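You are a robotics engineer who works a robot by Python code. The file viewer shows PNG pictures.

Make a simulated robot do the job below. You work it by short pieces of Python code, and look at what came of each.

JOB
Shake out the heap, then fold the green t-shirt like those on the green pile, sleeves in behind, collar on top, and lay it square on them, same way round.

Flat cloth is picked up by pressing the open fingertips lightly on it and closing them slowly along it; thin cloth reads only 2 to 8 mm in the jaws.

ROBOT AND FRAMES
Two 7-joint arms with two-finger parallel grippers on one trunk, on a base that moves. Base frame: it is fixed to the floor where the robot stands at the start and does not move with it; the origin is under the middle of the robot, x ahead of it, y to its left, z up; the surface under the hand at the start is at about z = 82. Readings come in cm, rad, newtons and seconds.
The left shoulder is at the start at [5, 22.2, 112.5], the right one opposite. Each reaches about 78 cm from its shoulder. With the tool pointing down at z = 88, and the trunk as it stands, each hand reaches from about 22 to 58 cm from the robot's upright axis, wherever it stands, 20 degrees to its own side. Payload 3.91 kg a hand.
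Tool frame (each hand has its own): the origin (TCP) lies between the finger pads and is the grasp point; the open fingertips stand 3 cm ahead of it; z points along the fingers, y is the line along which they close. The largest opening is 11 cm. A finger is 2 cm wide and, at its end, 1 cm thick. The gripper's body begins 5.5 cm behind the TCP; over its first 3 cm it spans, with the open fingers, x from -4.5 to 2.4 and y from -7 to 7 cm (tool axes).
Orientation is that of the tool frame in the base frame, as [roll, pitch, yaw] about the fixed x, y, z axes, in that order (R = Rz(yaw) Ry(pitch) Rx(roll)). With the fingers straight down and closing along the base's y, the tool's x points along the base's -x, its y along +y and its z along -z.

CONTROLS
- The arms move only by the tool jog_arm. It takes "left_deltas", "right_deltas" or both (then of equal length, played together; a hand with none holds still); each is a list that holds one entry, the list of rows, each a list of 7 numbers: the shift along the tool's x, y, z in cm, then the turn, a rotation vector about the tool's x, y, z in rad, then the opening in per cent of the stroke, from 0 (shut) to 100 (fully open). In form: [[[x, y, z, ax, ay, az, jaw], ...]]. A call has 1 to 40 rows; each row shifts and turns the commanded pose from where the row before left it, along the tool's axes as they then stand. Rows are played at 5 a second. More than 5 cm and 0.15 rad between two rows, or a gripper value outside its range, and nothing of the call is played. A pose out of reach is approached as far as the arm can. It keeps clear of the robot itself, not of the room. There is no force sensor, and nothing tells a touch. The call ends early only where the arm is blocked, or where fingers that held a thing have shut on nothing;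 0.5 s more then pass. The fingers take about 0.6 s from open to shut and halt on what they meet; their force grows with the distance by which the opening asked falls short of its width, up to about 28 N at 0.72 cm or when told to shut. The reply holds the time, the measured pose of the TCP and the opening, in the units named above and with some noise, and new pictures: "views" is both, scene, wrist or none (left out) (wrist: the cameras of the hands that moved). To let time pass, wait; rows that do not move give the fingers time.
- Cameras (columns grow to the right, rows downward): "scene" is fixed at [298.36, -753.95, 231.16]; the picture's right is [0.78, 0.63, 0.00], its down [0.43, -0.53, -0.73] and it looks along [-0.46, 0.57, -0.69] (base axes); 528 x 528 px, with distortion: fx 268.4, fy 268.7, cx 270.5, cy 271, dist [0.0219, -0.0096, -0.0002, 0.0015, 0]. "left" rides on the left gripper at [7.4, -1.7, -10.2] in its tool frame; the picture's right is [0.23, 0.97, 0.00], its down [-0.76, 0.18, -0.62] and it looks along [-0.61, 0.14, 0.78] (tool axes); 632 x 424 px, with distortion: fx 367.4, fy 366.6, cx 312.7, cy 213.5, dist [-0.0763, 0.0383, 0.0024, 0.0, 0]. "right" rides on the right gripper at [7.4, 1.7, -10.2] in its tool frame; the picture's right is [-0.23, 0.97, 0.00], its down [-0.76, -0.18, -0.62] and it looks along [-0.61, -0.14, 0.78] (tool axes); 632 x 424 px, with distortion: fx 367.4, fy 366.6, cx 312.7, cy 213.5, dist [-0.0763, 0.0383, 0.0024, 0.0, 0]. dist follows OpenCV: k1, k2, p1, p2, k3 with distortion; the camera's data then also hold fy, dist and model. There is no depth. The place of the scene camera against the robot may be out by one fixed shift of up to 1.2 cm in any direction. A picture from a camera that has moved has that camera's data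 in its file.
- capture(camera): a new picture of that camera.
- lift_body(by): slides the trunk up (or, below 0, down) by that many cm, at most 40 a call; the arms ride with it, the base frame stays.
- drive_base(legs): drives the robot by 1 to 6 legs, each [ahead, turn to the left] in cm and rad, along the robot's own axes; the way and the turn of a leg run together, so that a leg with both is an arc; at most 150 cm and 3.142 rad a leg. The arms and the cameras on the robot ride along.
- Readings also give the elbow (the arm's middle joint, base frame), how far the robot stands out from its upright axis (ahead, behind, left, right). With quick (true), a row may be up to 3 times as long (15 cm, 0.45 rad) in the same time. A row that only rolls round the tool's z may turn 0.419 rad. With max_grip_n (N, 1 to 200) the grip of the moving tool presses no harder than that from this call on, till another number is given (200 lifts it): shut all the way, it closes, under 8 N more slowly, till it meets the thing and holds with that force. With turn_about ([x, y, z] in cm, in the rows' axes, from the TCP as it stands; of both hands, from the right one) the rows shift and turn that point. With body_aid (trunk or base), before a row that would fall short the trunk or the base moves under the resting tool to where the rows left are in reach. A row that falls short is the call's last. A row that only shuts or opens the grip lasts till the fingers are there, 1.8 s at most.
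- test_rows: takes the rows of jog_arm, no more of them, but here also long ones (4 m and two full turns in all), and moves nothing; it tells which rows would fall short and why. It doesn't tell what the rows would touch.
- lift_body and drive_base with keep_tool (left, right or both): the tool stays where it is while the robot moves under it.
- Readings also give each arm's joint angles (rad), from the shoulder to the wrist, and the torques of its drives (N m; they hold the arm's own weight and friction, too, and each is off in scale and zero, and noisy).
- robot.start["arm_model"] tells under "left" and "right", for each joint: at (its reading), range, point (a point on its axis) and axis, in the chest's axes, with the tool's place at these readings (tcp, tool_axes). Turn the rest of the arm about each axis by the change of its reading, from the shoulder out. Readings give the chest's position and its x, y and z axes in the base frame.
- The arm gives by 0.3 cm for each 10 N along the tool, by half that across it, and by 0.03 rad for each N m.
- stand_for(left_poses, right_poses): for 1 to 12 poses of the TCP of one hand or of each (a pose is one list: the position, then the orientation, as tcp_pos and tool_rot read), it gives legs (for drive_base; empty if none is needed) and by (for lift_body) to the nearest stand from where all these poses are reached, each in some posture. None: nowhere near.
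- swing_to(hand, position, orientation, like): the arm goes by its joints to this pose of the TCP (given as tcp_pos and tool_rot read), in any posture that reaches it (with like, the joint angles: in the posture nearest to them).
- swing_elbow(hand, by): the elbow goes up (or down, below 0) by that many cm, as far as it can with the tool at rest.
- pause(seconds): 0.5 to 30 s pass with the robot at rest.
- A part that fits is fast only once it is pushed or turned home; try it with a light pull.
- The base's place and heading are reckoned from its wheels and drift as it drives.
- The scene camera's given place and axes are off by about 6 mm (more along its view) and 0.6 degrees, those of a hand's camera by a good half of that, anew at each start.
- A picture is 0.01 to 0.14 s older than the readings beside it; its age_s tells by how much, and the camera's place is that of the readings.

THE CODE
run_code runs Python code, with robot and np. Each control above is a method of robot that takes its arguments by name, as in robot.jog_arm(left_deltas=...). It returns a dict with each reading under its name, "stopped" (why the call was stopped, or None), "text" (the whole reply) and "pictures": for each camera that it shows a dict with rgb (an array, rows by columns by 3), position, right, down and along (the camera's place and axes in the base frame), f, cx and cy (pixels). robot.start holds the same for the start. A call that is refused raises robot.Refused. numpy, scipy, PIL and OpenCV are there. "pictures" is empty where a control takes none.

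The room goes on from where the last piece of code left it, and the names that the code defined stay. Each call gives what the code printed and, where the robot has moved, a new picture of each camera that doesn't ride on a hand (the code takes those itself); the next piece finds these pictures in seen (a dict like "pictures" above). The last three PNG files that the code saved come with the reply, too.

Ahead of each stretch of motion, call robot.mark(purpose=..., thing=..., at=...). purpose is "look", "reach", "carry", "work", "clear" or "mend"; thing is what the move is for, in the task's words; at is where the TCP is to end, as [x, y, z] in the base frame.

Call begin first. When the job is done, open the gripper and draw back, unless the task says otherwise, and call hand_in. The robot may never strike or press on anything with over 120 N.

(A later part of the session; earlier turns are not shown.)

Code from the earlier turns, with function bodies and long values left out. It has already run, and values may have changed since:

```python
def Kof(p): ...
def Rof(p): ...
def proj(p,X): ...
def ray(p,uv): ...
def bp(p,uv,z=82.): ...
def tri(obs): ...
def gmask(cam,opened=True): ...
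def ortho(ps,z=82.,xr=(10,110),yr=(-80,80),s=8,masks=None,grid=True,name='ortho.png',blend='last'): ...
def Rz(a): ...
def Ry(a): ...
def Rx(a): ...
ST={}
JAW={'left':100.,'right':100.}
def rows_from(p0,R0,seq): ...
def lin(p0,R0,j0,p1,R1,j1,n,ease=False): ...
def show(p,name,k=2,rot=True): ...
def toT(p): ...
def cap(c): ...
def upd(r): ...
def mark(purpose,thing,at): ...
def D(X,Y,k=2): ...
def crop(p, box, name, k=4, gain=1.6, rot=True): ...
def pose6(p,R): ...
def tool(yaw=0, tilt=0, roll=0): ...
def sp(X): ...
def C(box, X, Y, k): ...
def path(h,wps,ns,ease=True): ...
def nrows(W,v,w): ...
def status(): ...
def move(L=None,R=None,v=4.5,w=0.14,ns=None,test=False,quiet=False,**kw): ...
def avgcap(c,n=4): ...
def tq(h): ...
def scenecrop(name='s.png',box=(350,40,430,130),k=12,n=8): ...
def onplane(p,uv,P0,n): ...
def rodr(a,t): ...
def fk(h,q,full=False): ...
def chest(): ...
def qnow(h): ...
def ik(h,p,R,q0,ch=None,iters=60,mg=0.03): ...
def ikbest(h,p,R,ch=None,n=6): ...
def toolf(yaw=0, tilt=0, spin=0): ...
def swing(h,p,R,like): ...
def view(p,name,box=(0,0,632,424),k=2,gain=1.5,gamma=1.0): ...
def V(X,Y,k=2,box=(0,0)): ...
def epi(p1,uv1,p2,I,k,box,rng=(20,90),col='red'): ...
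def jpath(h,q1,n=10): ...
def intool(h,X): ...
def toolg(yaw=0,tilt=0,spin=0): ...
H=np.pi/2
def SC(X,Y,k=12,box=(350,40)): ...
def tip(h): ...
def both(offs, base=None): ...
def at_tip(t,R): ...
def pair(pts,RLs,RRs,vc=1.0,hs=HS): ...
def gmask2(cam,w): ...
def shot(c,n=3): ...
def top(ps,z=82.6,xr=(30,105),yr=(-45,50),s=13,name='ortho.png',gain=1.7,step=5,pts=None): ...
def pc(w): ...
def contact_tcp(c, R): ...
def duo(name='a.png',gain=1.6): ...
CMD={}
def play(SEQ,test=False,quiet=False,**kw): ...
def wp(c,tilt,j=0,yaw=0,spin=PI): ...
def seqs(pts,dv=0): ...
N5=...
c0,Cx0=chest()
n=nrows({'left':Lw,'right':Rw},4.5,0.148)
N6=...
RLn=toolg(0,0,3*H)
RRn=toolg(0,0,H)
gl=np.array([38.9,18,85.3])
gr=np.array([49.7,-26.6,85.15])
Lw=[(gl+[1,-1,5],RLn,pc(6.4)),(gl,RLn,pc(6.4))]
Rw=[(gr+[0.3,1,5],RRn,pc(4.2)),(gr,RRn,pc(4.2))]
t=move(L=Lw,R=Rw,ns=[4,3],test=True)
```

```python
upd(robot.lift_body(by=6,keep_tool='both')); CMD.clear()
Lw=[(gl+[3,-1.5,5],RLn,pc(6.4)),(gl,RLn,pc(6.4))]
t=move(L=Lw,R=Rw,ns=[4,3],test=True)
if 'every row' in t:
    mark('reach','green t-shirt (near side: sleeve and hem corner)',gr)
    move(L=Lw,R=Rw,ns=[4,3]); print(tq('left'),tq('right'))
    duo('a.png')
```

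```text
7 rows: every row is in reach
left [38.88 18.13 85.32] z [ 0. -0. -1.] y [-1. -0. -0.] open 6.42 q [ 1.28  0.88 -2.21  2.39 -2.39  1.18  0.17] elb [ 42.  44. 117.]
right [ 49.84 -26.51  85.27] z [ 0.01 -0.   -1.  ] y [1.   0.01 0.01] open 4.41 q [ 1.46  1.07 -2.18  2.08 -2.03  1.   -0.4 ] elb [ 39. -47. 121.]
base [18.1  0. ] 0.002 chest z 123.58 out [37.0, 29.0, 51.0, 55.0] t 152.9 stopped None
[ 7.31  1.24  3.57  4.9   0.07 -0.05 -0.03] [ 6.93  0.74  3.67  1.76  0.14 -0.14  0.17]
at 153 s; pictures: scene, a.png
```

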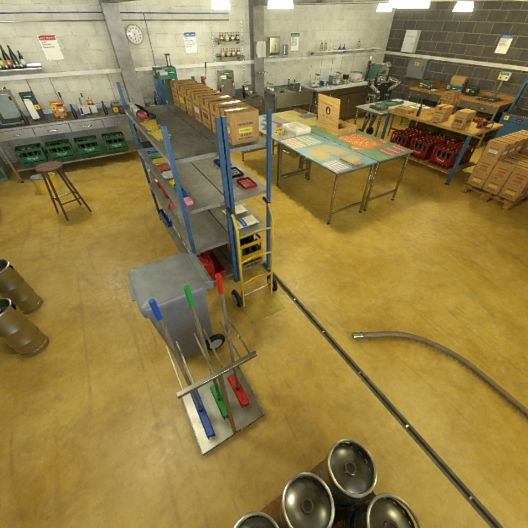

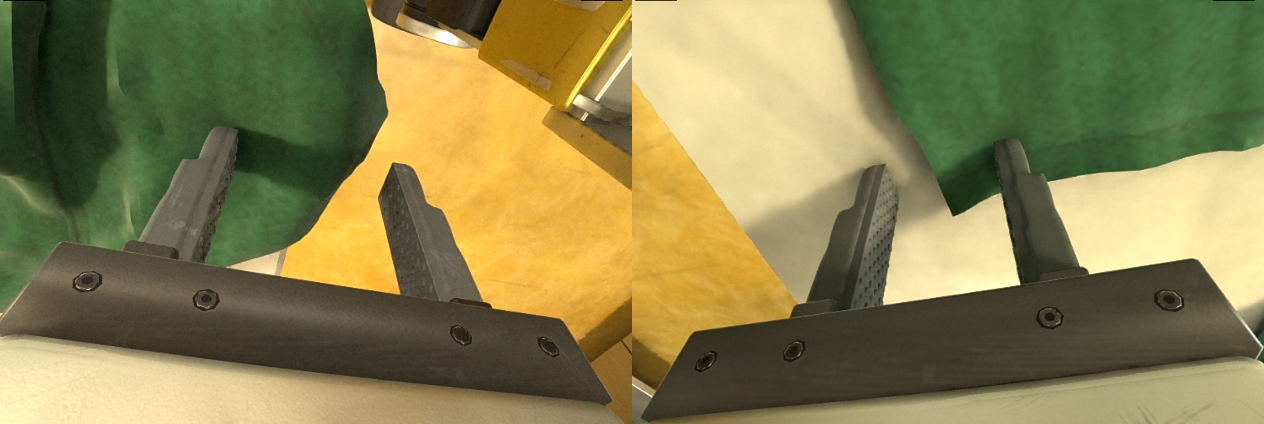

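```python
gl2=gl+[1.9,0,0]; gr2=gr+[1.7,0,0.05]
play({'left':lin(gl,RLn,JAW['left'],gl2,RLn,0,6),'right':lin(gr,RRn,JAW['right'],gr2,RRn,0,6)},quiet=True)
print(ST['r']['left_opening'],ST['r']['right_opening'])
if min(ST['r']['left_opening'],ST['r']['right_opening'])>0.1:
    mark('work','green t-shirt (fold the near side in)',[62.5,-26.6,86.5])
    move(L=[(gl2+[2.2,0.3,6.5],RLn,0)],R=[(gr2+[0.8,-0.3,2.4],RRn,0)],ns=[3])
duo('a.png')
```

```text
0.21 0.24
left [43.   18.41 91.89] z [-0. -0. -1.] y [-1.  0.  0.] open 0.21 q [ 1.49  0.95 -2.09  2.44 -2.06  1.24  0.  ] elb [ 41.  45. 121.]
right [ 52.3  -26.87  87.66] z [ 0. -0. -1.] y [1.   0.01 0.  ] open 0.24 q [ 1.52  1.07 -2.14  2.05 -1.91  1.04 -0.5 ] elb [ 39. -48. 122.]
base [18.1  0. ] 0.002 chest z 123.56 out [40.0, 29.0, 52.0, 55.0] t 156.1 stopped None
at 156 s; pictures: scene, a.png
```

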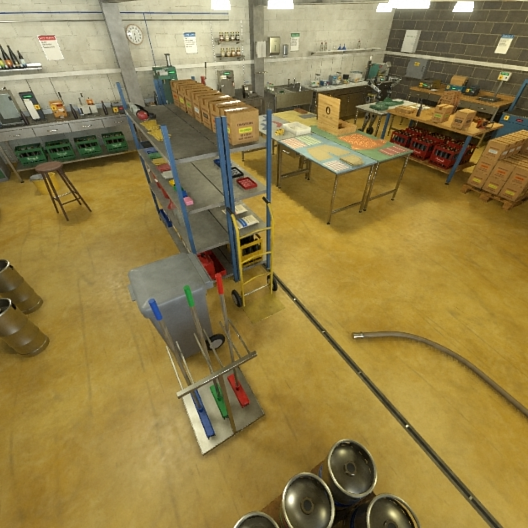

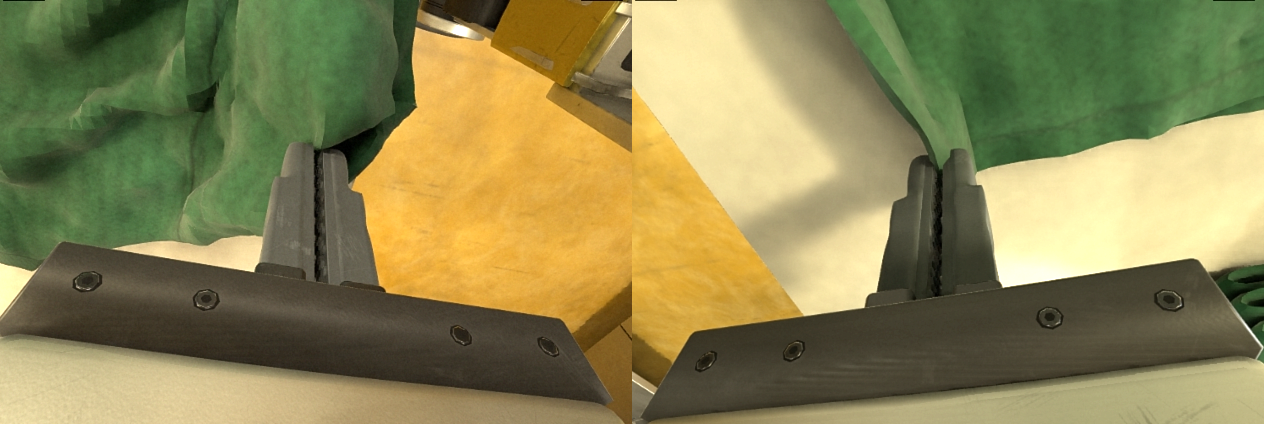

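```python
def tw(t,tilt,spin,j=0,yaw=0): R=toolg(yaw,tilt,spin); return (at_tip(t,R),R,j)
Lw=[tw([47.5,18.6,93],0,3*H),tw([57,18.8,96.5],0,3*H),tw([66,18.8,93],-0.05,3*H),tw([70.5,18.7,87],-0.1,3*H)]
Rw=[tw([53.4,-27,86.3],0,H),tw([57,-27.1,87.8],-0.1,H),tw([60.2,-27.1,86.7],-0.25,H),tw([61.8,-27.1,85],-0.35,H)]
t=move(L=Lw,R=Rw,ns=[2,3,3,3],test=True)
if 'every row' in t:
    move(L=Lw,R=Rw,ns=[2,3,3,3])
    N7=[shot('left'),shot('right')]
    view(N7[0],'l.png',gain=1.6); view(N7[1],'r.png',gain=1.6); top(N7,z=83,xr=(45,90),yr=(-42,42),s=15)
```

```text
11 rows: every row is in reach
left [70.83 18.72 90.  ] z [-0.1   0.   -0.99] y [-0.99  0.    0.1 ] open 0.21 q [ 1.44  0.44 -1.88  1.1  -1.45  1.28 -0.94] elb [ 50.  33. 119.]
right [ 62.92 -26.96  87.88] z [-0.34 -0.   -0.94] y [ 0.94  0.01 -0.34] open 0.24 q [ 1.44  0.67 -1.99  1.25 -1.32  1.36 -1.06] elb [ 47. -39. 120.]
base [18.1  0. ] 0.002 chest z 123.69 out [60.0, 29.0, 40.0, 46.0] t 158.9 stopped None
at 159 s; pictures: scene, l.png, r.png, ortho.png
```

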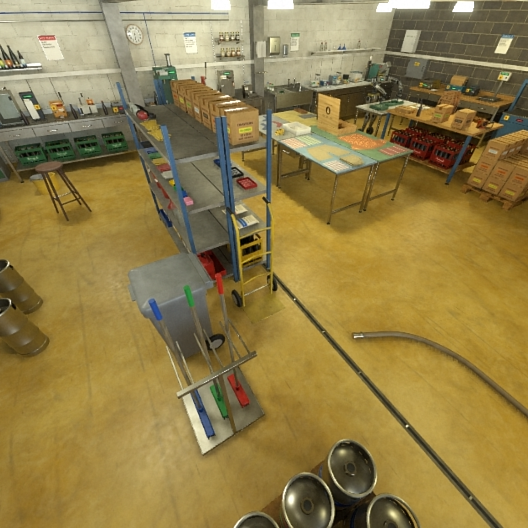

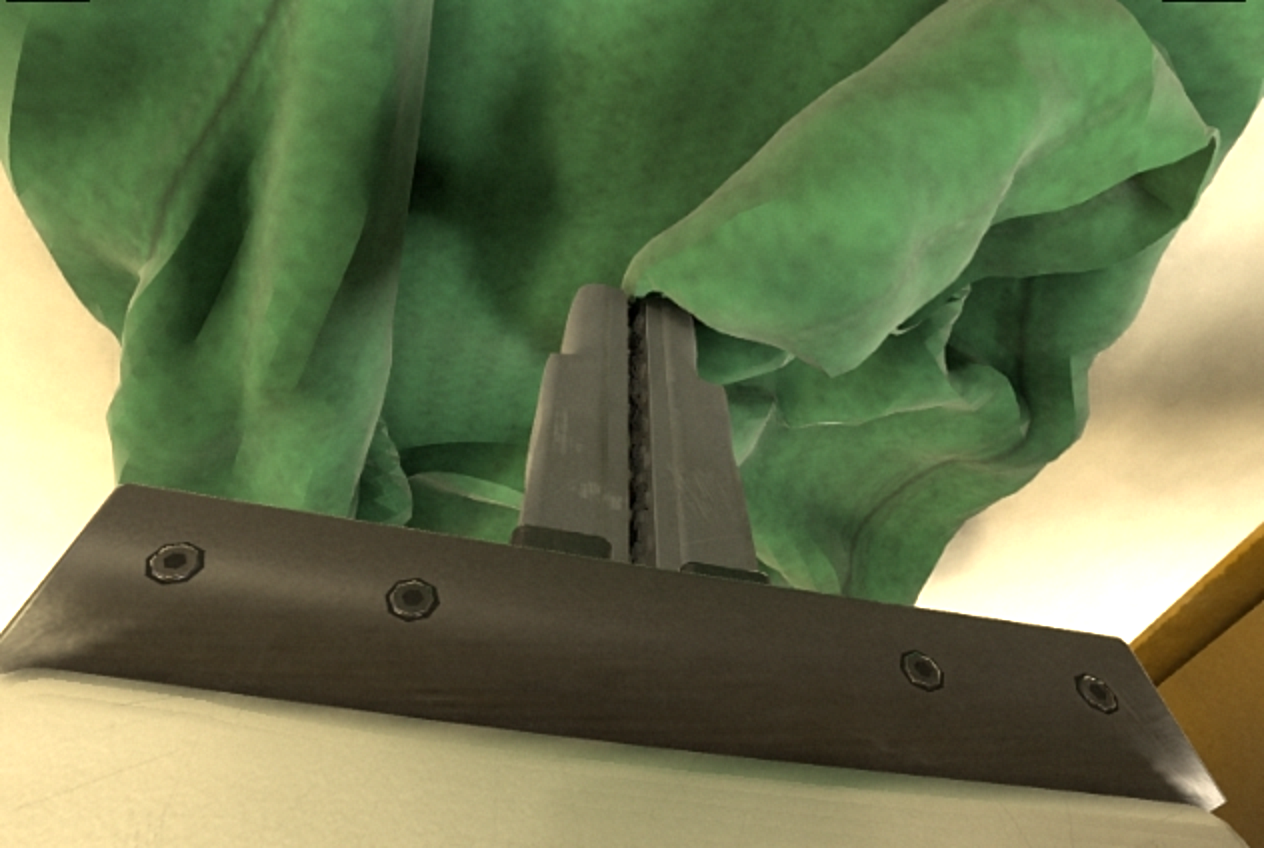

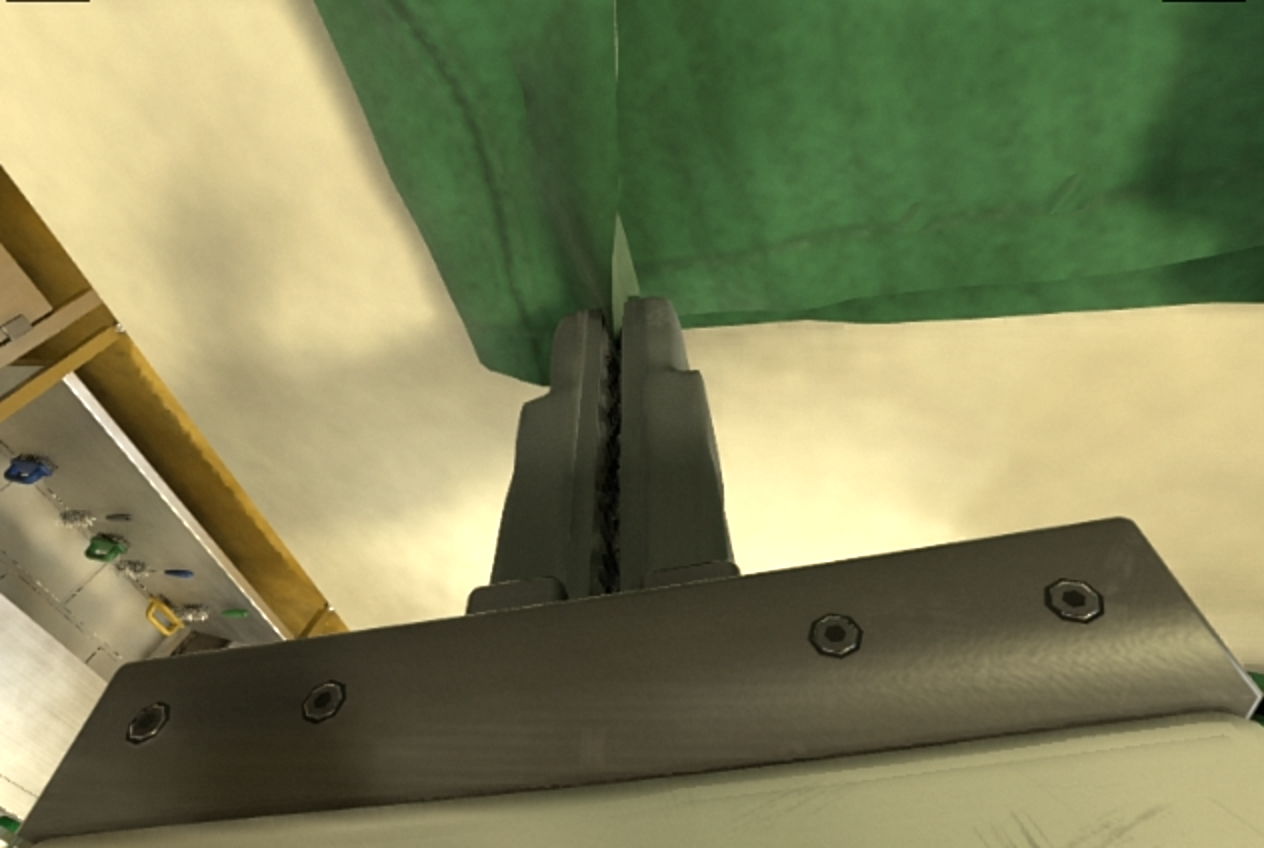

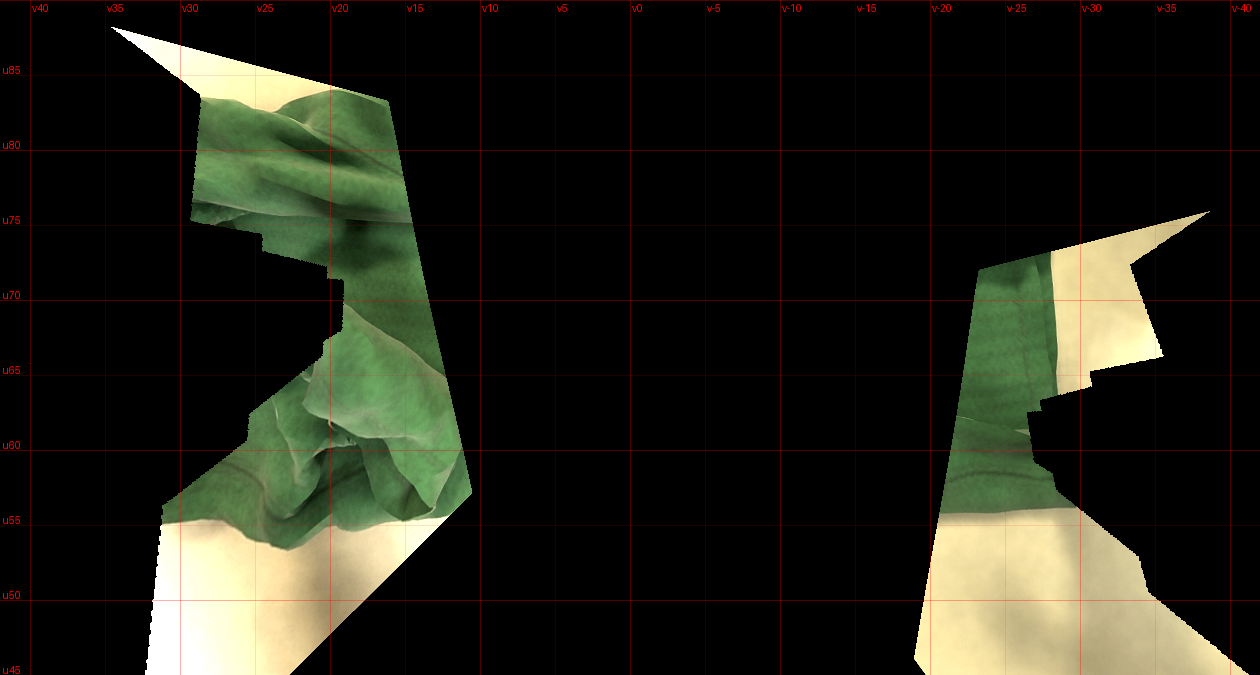

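```python
Lw=[tw([75,19.5,86],-0.02,3*H)]
Rw=[tw([64.2,-27.1,84.1],-0.35,H)]
t=move(L=Lw,R=Rw,ns=[4],test=True)
if 'every row' in t:
    mark('work','green t-shirt (fold the near side in)',Rw[0][0])
    move(L=Lw,R=Rw,ns=[4])
    N7=[shot('left'),shot('right')]
    view(N7[0],'l.png',gain=1.6); view(N7[1],'r.png',gain=1.6); top(N7,z=83,xr=(45,90),yr=(-42,42),s=15)
```

```text
4 rows: every row is in reach
left [75.09 19.49 89.04] z [-0.02  0.01 -1.  ] y [-1.    0.    0.02] open 0.21 q [ 1.4   0.35 -1.86  0.87 -1.46  1.22 -1.06] elb [ 51.  31. 118.]
right [ 65.31 -26.95  87.05] z [-0.34 -0.   -0.94] y [ 0.94  0.01 -0.34] open 0.24 q [ 1.4   0.59 -1.97  1.08 -1.3   1.38 -1.14] elb [ 49. -37. 119.]
base [18.1  0. ] 0.002 chest z 123.69 out [63.0, 29.0, 38.0, 44.0] t 160.6 stopped None
at 161 s; pictures: scene, l.png, r.png, ortho.png
```

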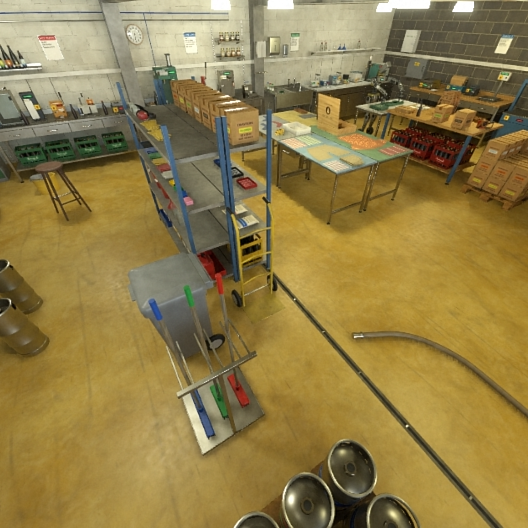

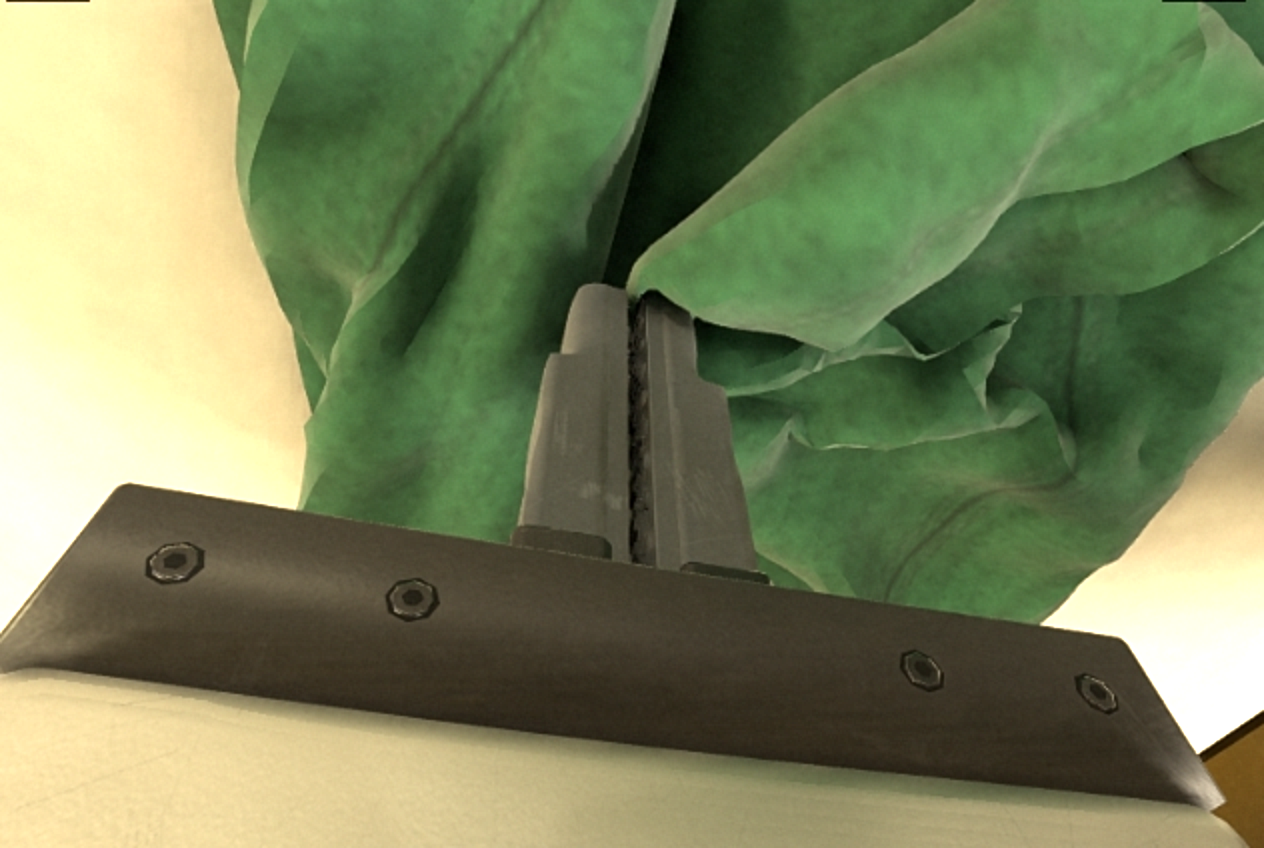

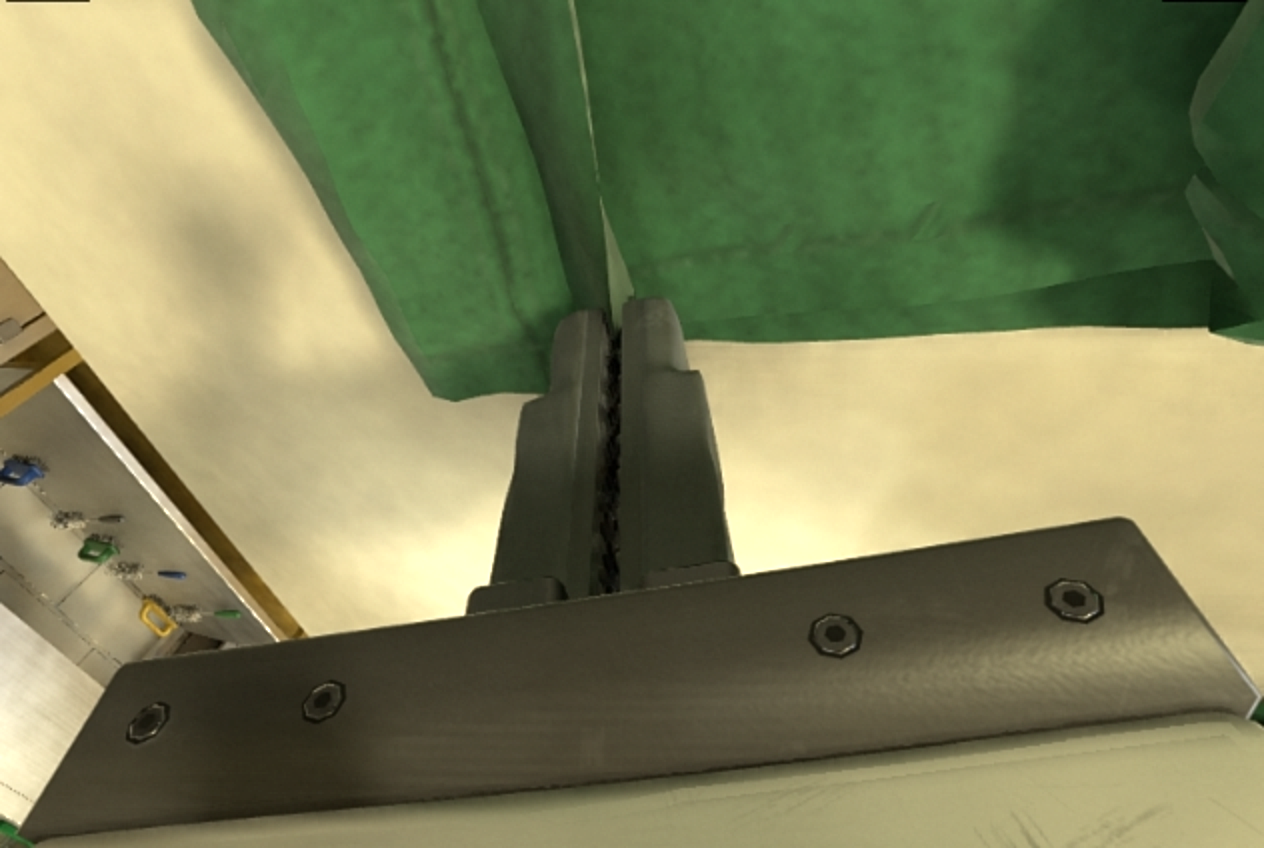

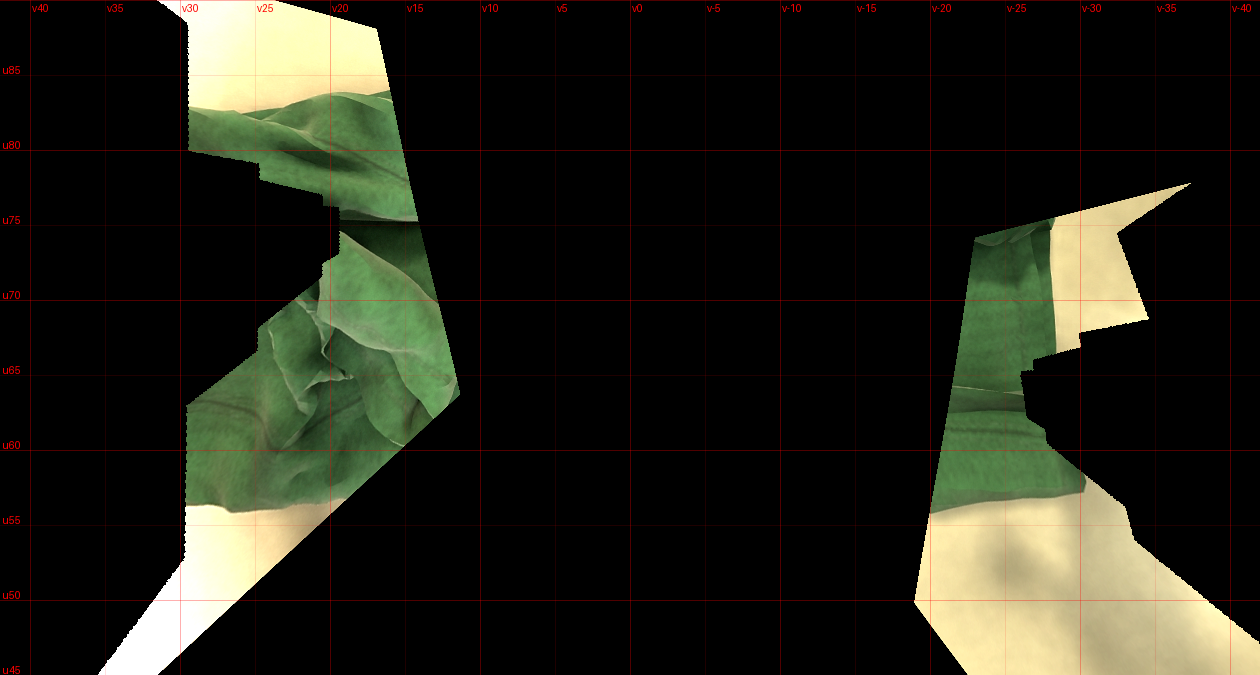

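```python
mark('clear','green t-shirt (near flap)',[66,-12,112])
Lw=[tw([75,19.5,86],-0.02,3*H,22),tw([76,19.5,89],0,3*H,35),tw([70,14,100],0.15,3*H,40),tw([62,2,116],0.25,3*H,40)]
Rw=[tw([64.6,-27.1,84.3],-0.35,H,22),tw([67.5,-27.1,86],-0.2,H,35),tw([67,-27,98],0.1,2.1,40),tw([66,-24,114],0.5,2.7,40)]
ns=[2,2,5,5]
t=move(L=Lw,R=Rw,ns=ns,test=True)
if 'every row' in t:
    move(L=Lw,R=Rw,ns=ns)
    N8=[shot('left'),shot('right')]
    view(N8[0],'l.png',gain=1.5); view(N8[1],'r.png',gain=1.5); top(N8,z=83.2,xr=(45,95),yr=(-42,42),s=15)
```

```text
14 rows: every row is in reach
left [ 61.23   2.05 118.95] z [ 0.24 -0.   -0.97] y [-0.97 -0.   -0.24] open 4.41 q [ 2.04  0.32 -1.66  1.7  -1.36  1.52 -0.2 ] elb [ 49.  30. 136.]
right [ 64.57 -23.93 116.8 ] z [ 0.48  0.01 -0.88] y [ 0.38 -0.9   0.2 ] open 4.44 q [ 2.12  1.04 -1.87  2.05 -1.67  1.32  0.58] elb [ 38. -47. 132.]
base [18.1  0. ] 0.002 chest z 123.52 out [50.0, 29.0, 35.0, 54.0] t 164.1 stopped None
at 164 s; pictures: scene, l.png, r.png, ortho.png
```

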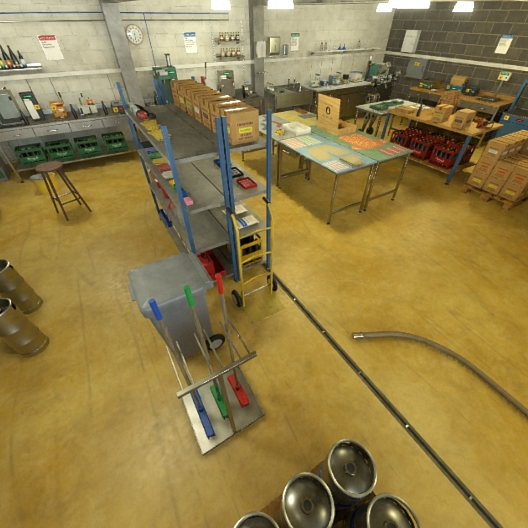

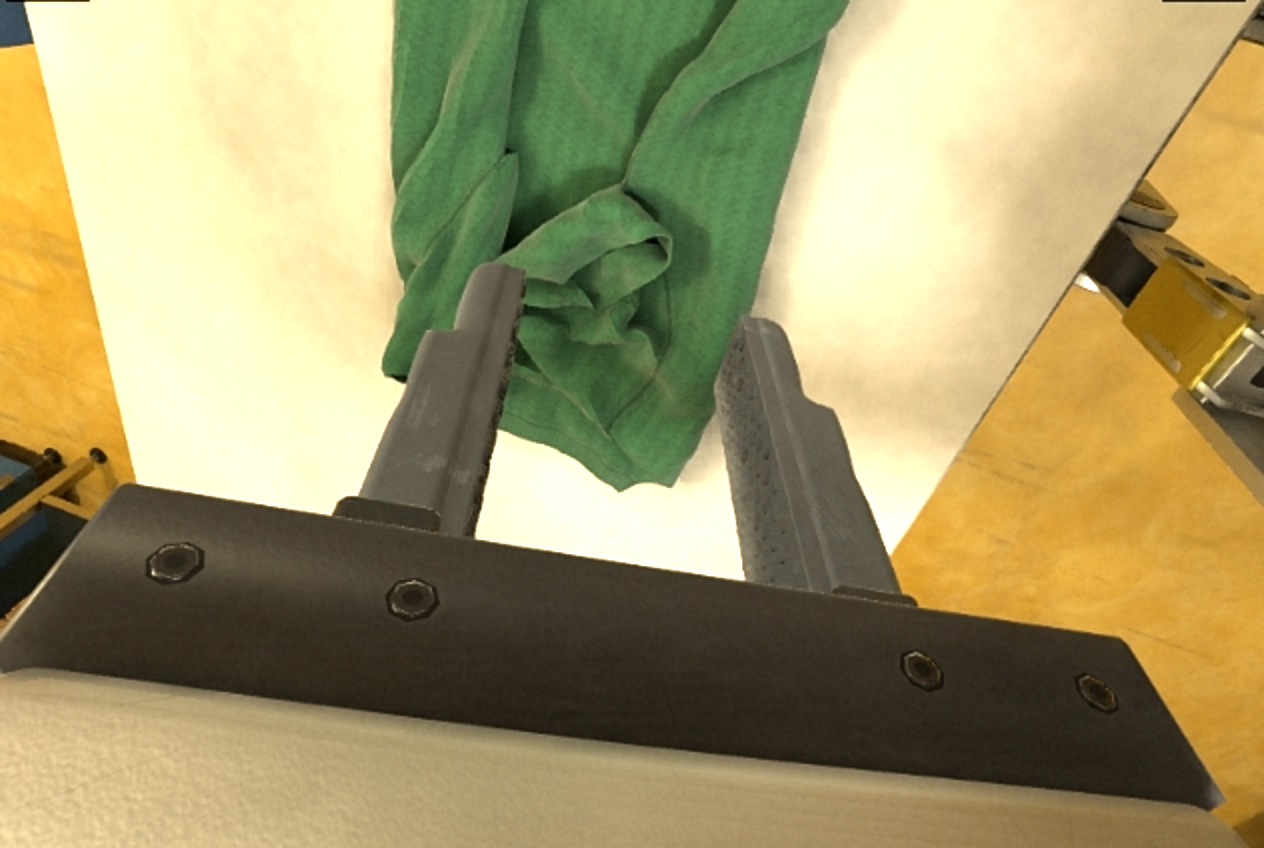

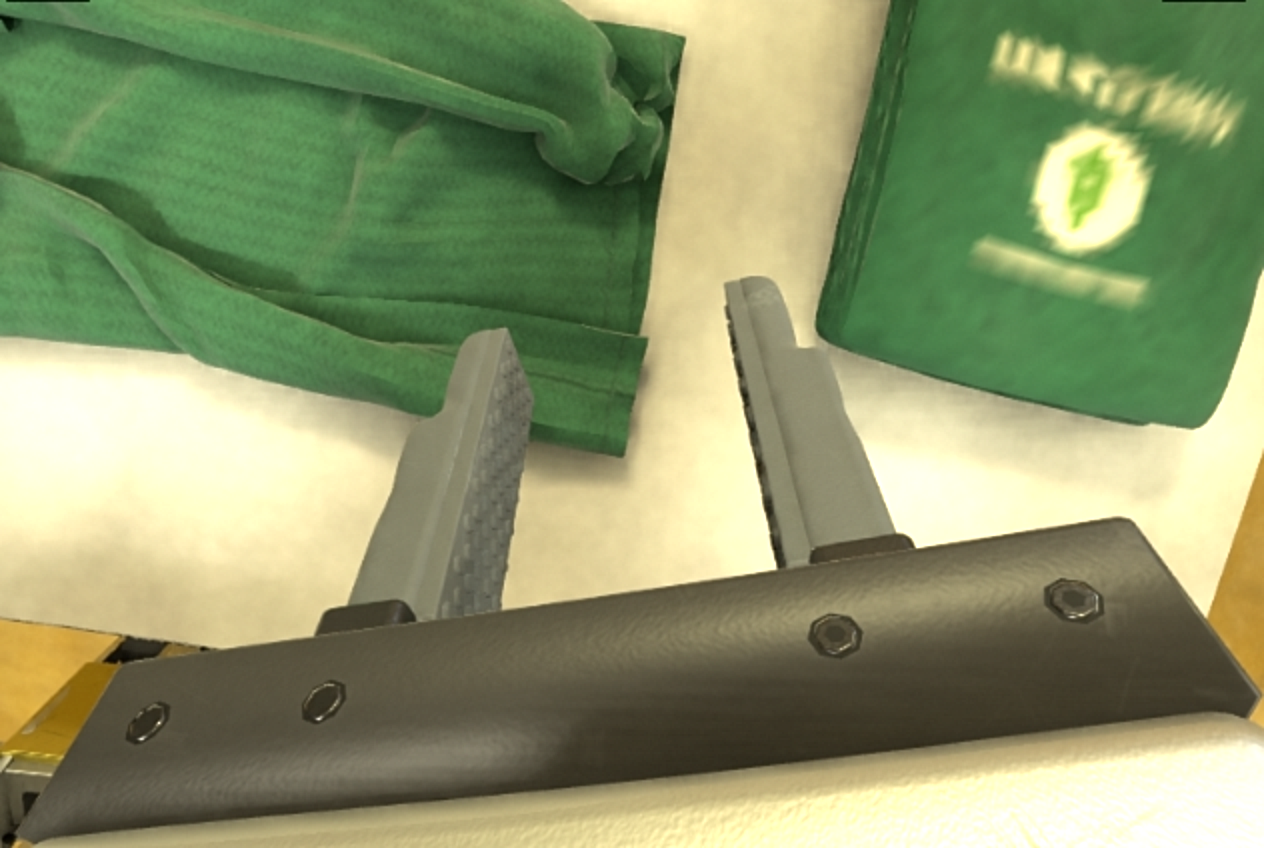

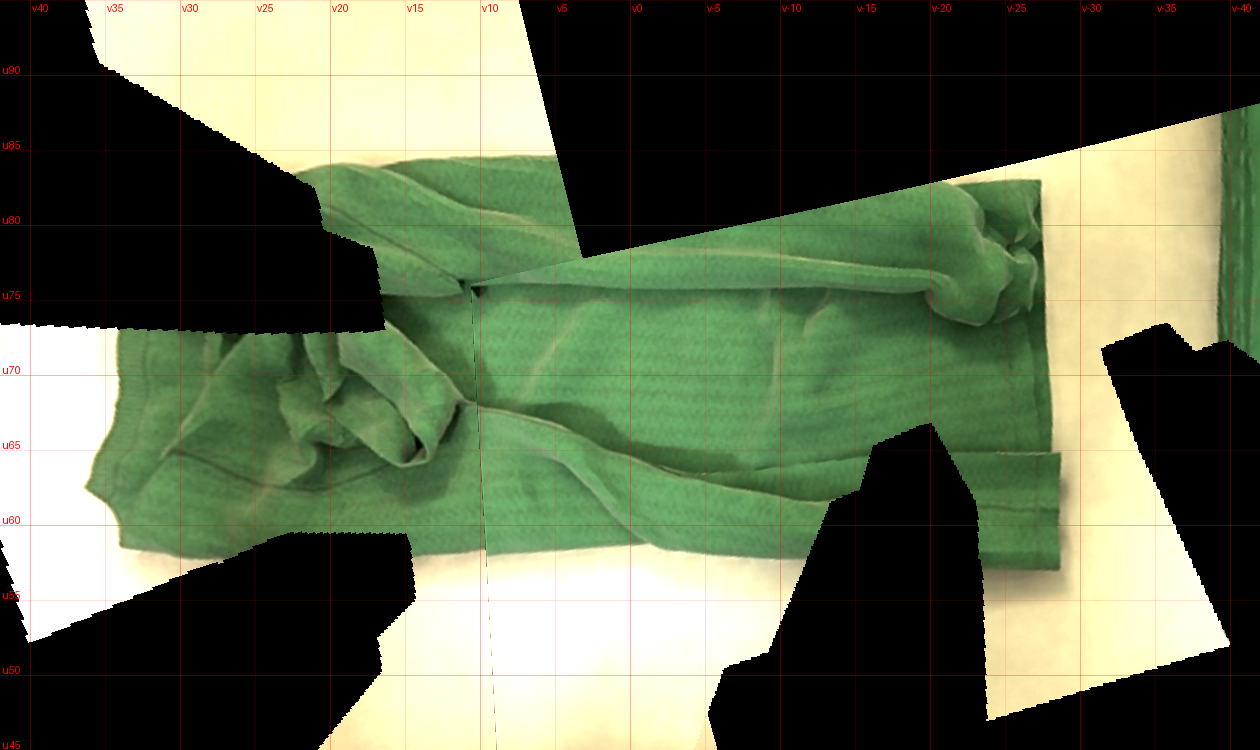

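```python
mark('reach','green t-shirt (far flap ends)',[80,-20,86])
upd(robot.lift_body(by=-13)); 
r=upd(robot.drive_base(legs=[[7,0]])); CMD.clear(); status()
Lw=[([77,16,101],toolg(0,0.05,3*H),45)]; Rw=[([78,-13,100],toolg(0,0.05,H),40)]
t=move(L=Lw,R=Rw,test=True,w=0.148)
if 'every row' in t:
    move(L=Lw,R=Rw,w=0.148)
    N9=[shot('left'),shot('right')]
    view(N9[0],'l.png',gain=1.7); view(N9[1],'r.png',gain=1.7); top(N9,z=84,xr=(55,95),yr=(-42,42),s=15)
```

```text
left [ 68.17   2.06 105.88] z [ 0.24 -0.   -0.97] y [-0.97 -0.   -0.24] open 4.41 q [ 2.04  0.32 -1.67  1.7  -1.36  1.52 -0.21] elb [ 56.  30. 123.]
right [ 71.47 -23.89 103.74] z [ 0.48  0.   -0.88] y [ 0.38 -0.9   0.2 ] open 4.44 q [ 2.12  1.03 -1.87  2.05 -1.67  1.33  0.59] elb [ 45. -47. 119.]
base [25.4  0.3] 0.004 chest z 110.56 out [50.0, 29.0, 35.0, 54.0] t 167.5 stopped None
11 rows: every row is in reach
left [ 77.    16.09 100.98] z [ 0.05 -0.   -1.  ] y [-1.    0.   -0.05] open 5.0 q [ 1.87  0.55 -1.73  1.4  -1.35  1.58 -0.74] elb [ 55.  36. 118.]
right [ 77.94 -13.01 100.03] z [ 0.05  0.   -1.  ] y [1.   0.01 0.05] open 4.44 q [ 1.89  0.45 -1.81  1.33 -1.31  1.52 -0.73] elb [ 56. -33. 119.]
base [25.4  0.3] 0.004 chest z 110.59 out [58.0, 29.0, 43.0, 40.0] t 170.2 stopped None
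at 170 s; pictures: scene, l.png, r.png, ortho.png
```

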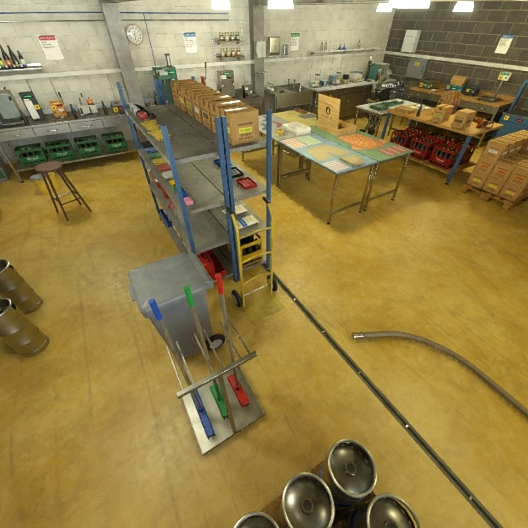

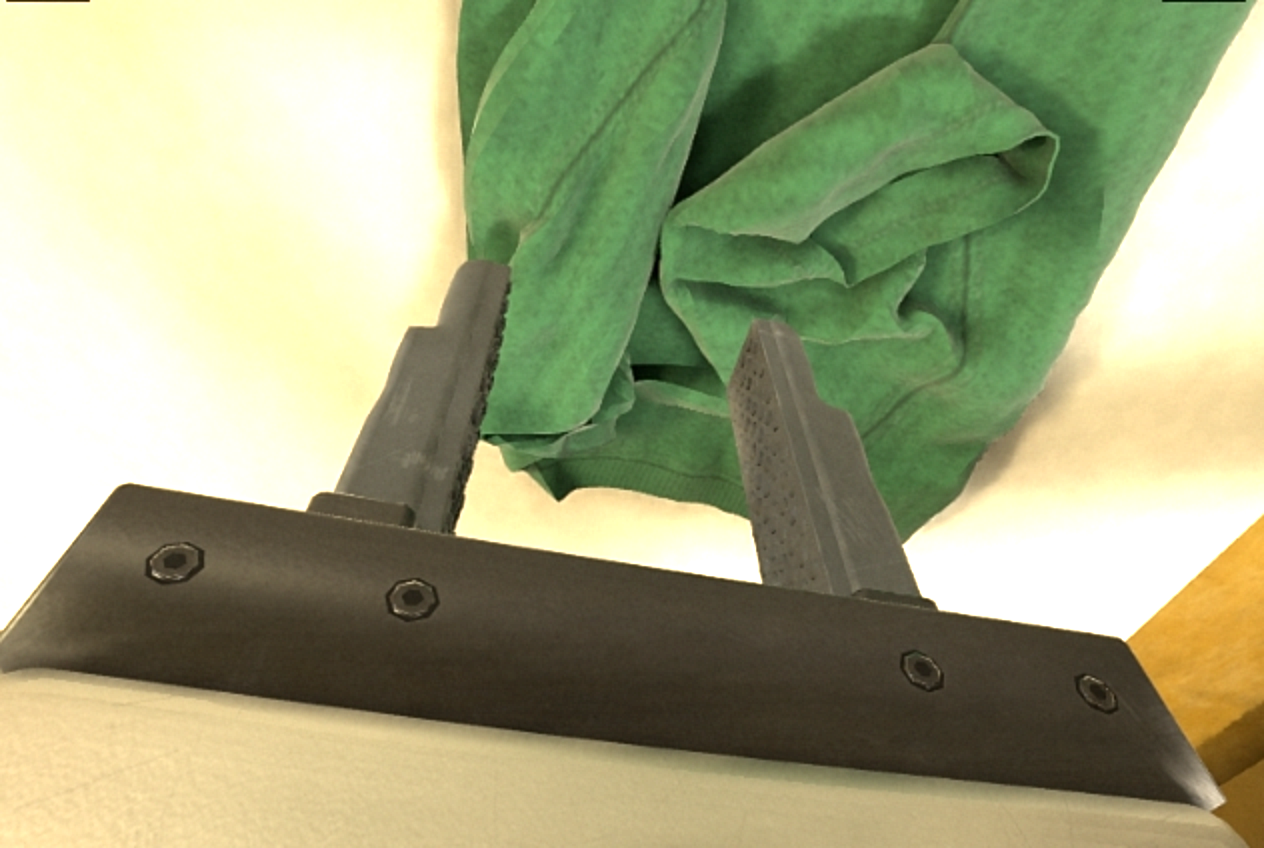

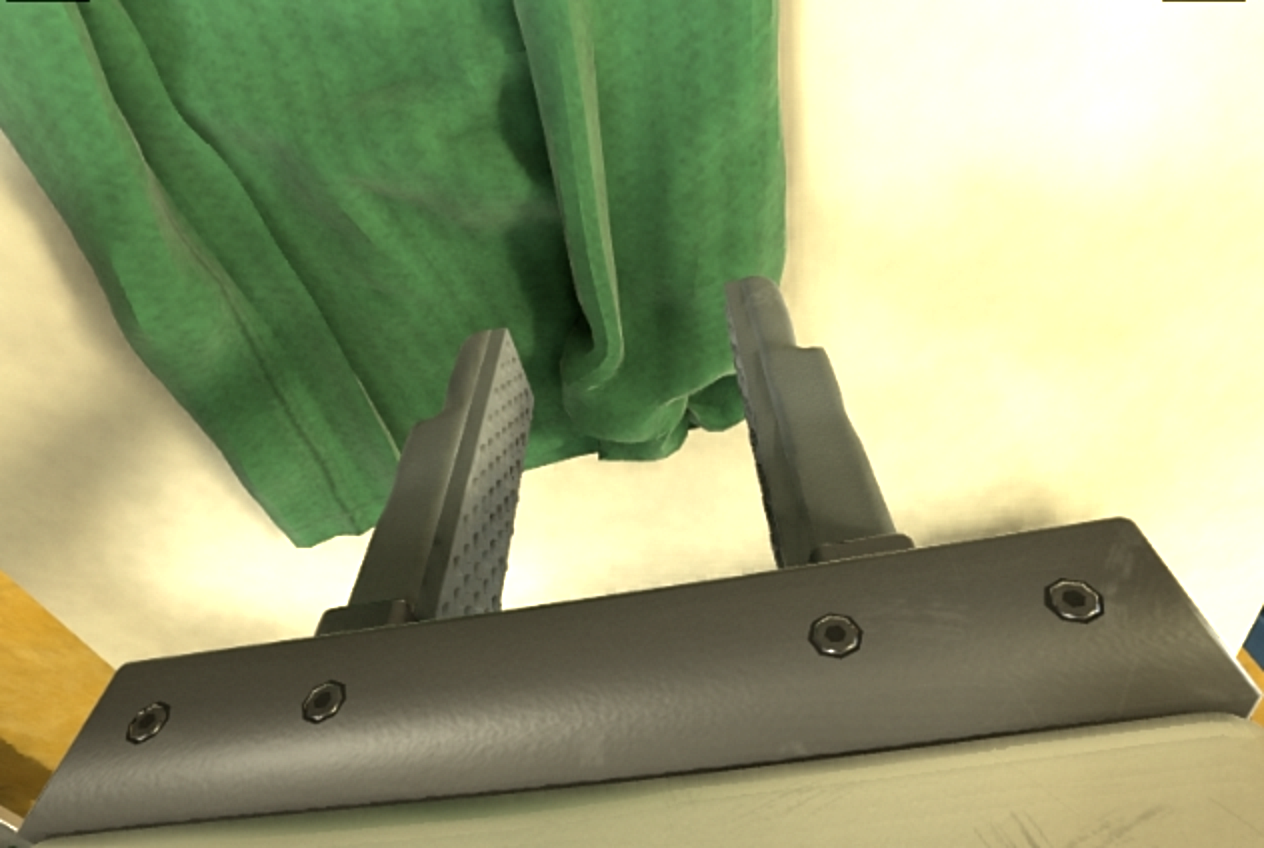

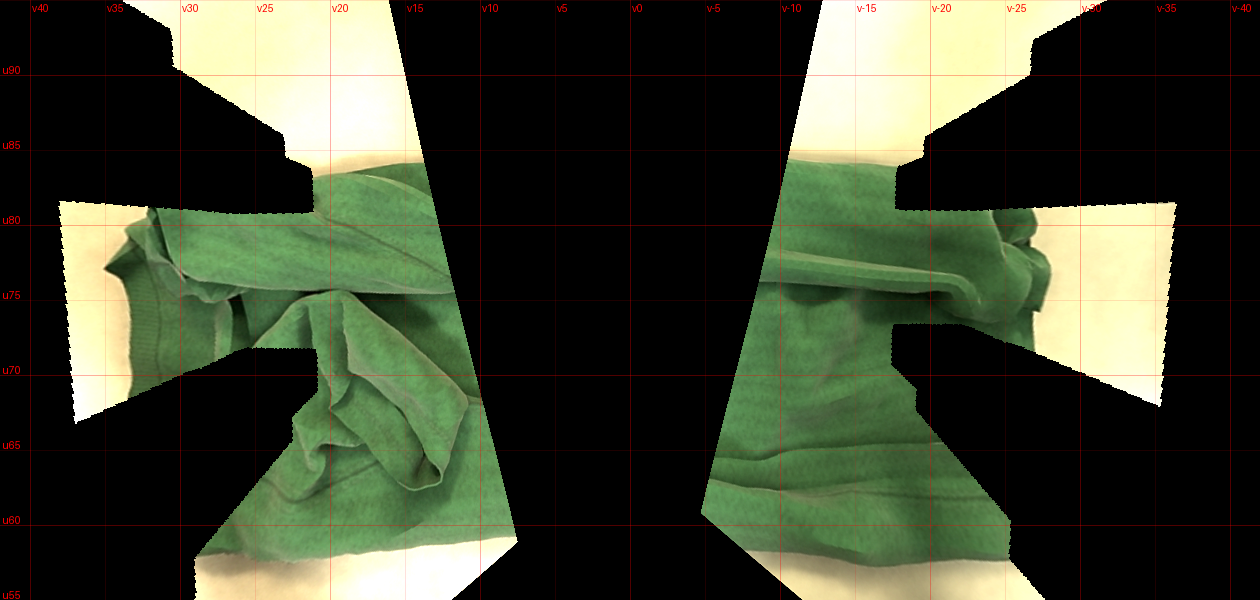

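```python
for nm,obs in dict(
 tip=[(N5[0],V(487,140)),(N8[0],V(385,374))],
 ridge=[(N5[1],V(765,258)),(N8[1],V(536,122)),(N9[1],V(620,357))],
 cuff_low=[(N9[0],V(1058,137)),(N8[0],V(672,237))],
 cuff_a=[(N9[0],V(800,243)),(N8[0],V(563,283))],
 cuff_b=[(N9[0],V(848,286)),(N8[0],V(594,309))],
 armpit=[(N9[0],V(945,45)),(N8[0],V(622,187))],
 collar=[(N9[0],V(560,499)),(N5[0],V(332,232))],
 hemcorner=[(N9[1],V(298,546)),(N8[1],V(624,457))],
 knot=[(N9[1],V(690,395)),(N8[1],V(636,110))],
).items():
    X,e=tri(obs); print(nm,X.round(1),e)
view(N8[1],'a.png',(240,0,360,110),9,2.0)
view(N9[0],'b.png',(220,0,560,270),4,2.0)
```

```text
tip [80.7 27.3 89.6] [array([ 0.2, -1.1]), array([0.7, 0.1])]
ridge [ 76.2 -20.2  86.5] [array([-3. ,  1.5]), array([ 5.4, -5.1]), array([-8., -1.])]
cuff_low [64.  12.3 86. ] [array([0. , 0.1]), array([ 0. , -0.1])]
cuff_a [70.5 18.6 84.5] [array([-0. , -0.3]), array([0. , 0.1])]
cuff_b [68.  19.8 84.4] [array([ 0. , -0.5]), array([0. , 0.2])]
armpit [68.1 10.9 84. ] [array([0.1, 0.9]), array([-0. , -0.5])]
collar [76.9 34.4 84.3] [array([ 1.7, -0.7]), array([-0.6, -1.9])]
hemcorner [ 57.5 -28.9  83.7] [array([-4.2, -0.9]), array([ 2.5, -2.2])]
knot [ 78.7 -25.5  82.8] [array([-4.1, -1. ]), array([ 1.7, -2.8])]
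at 170 s; pictures: a.png, b.png
```

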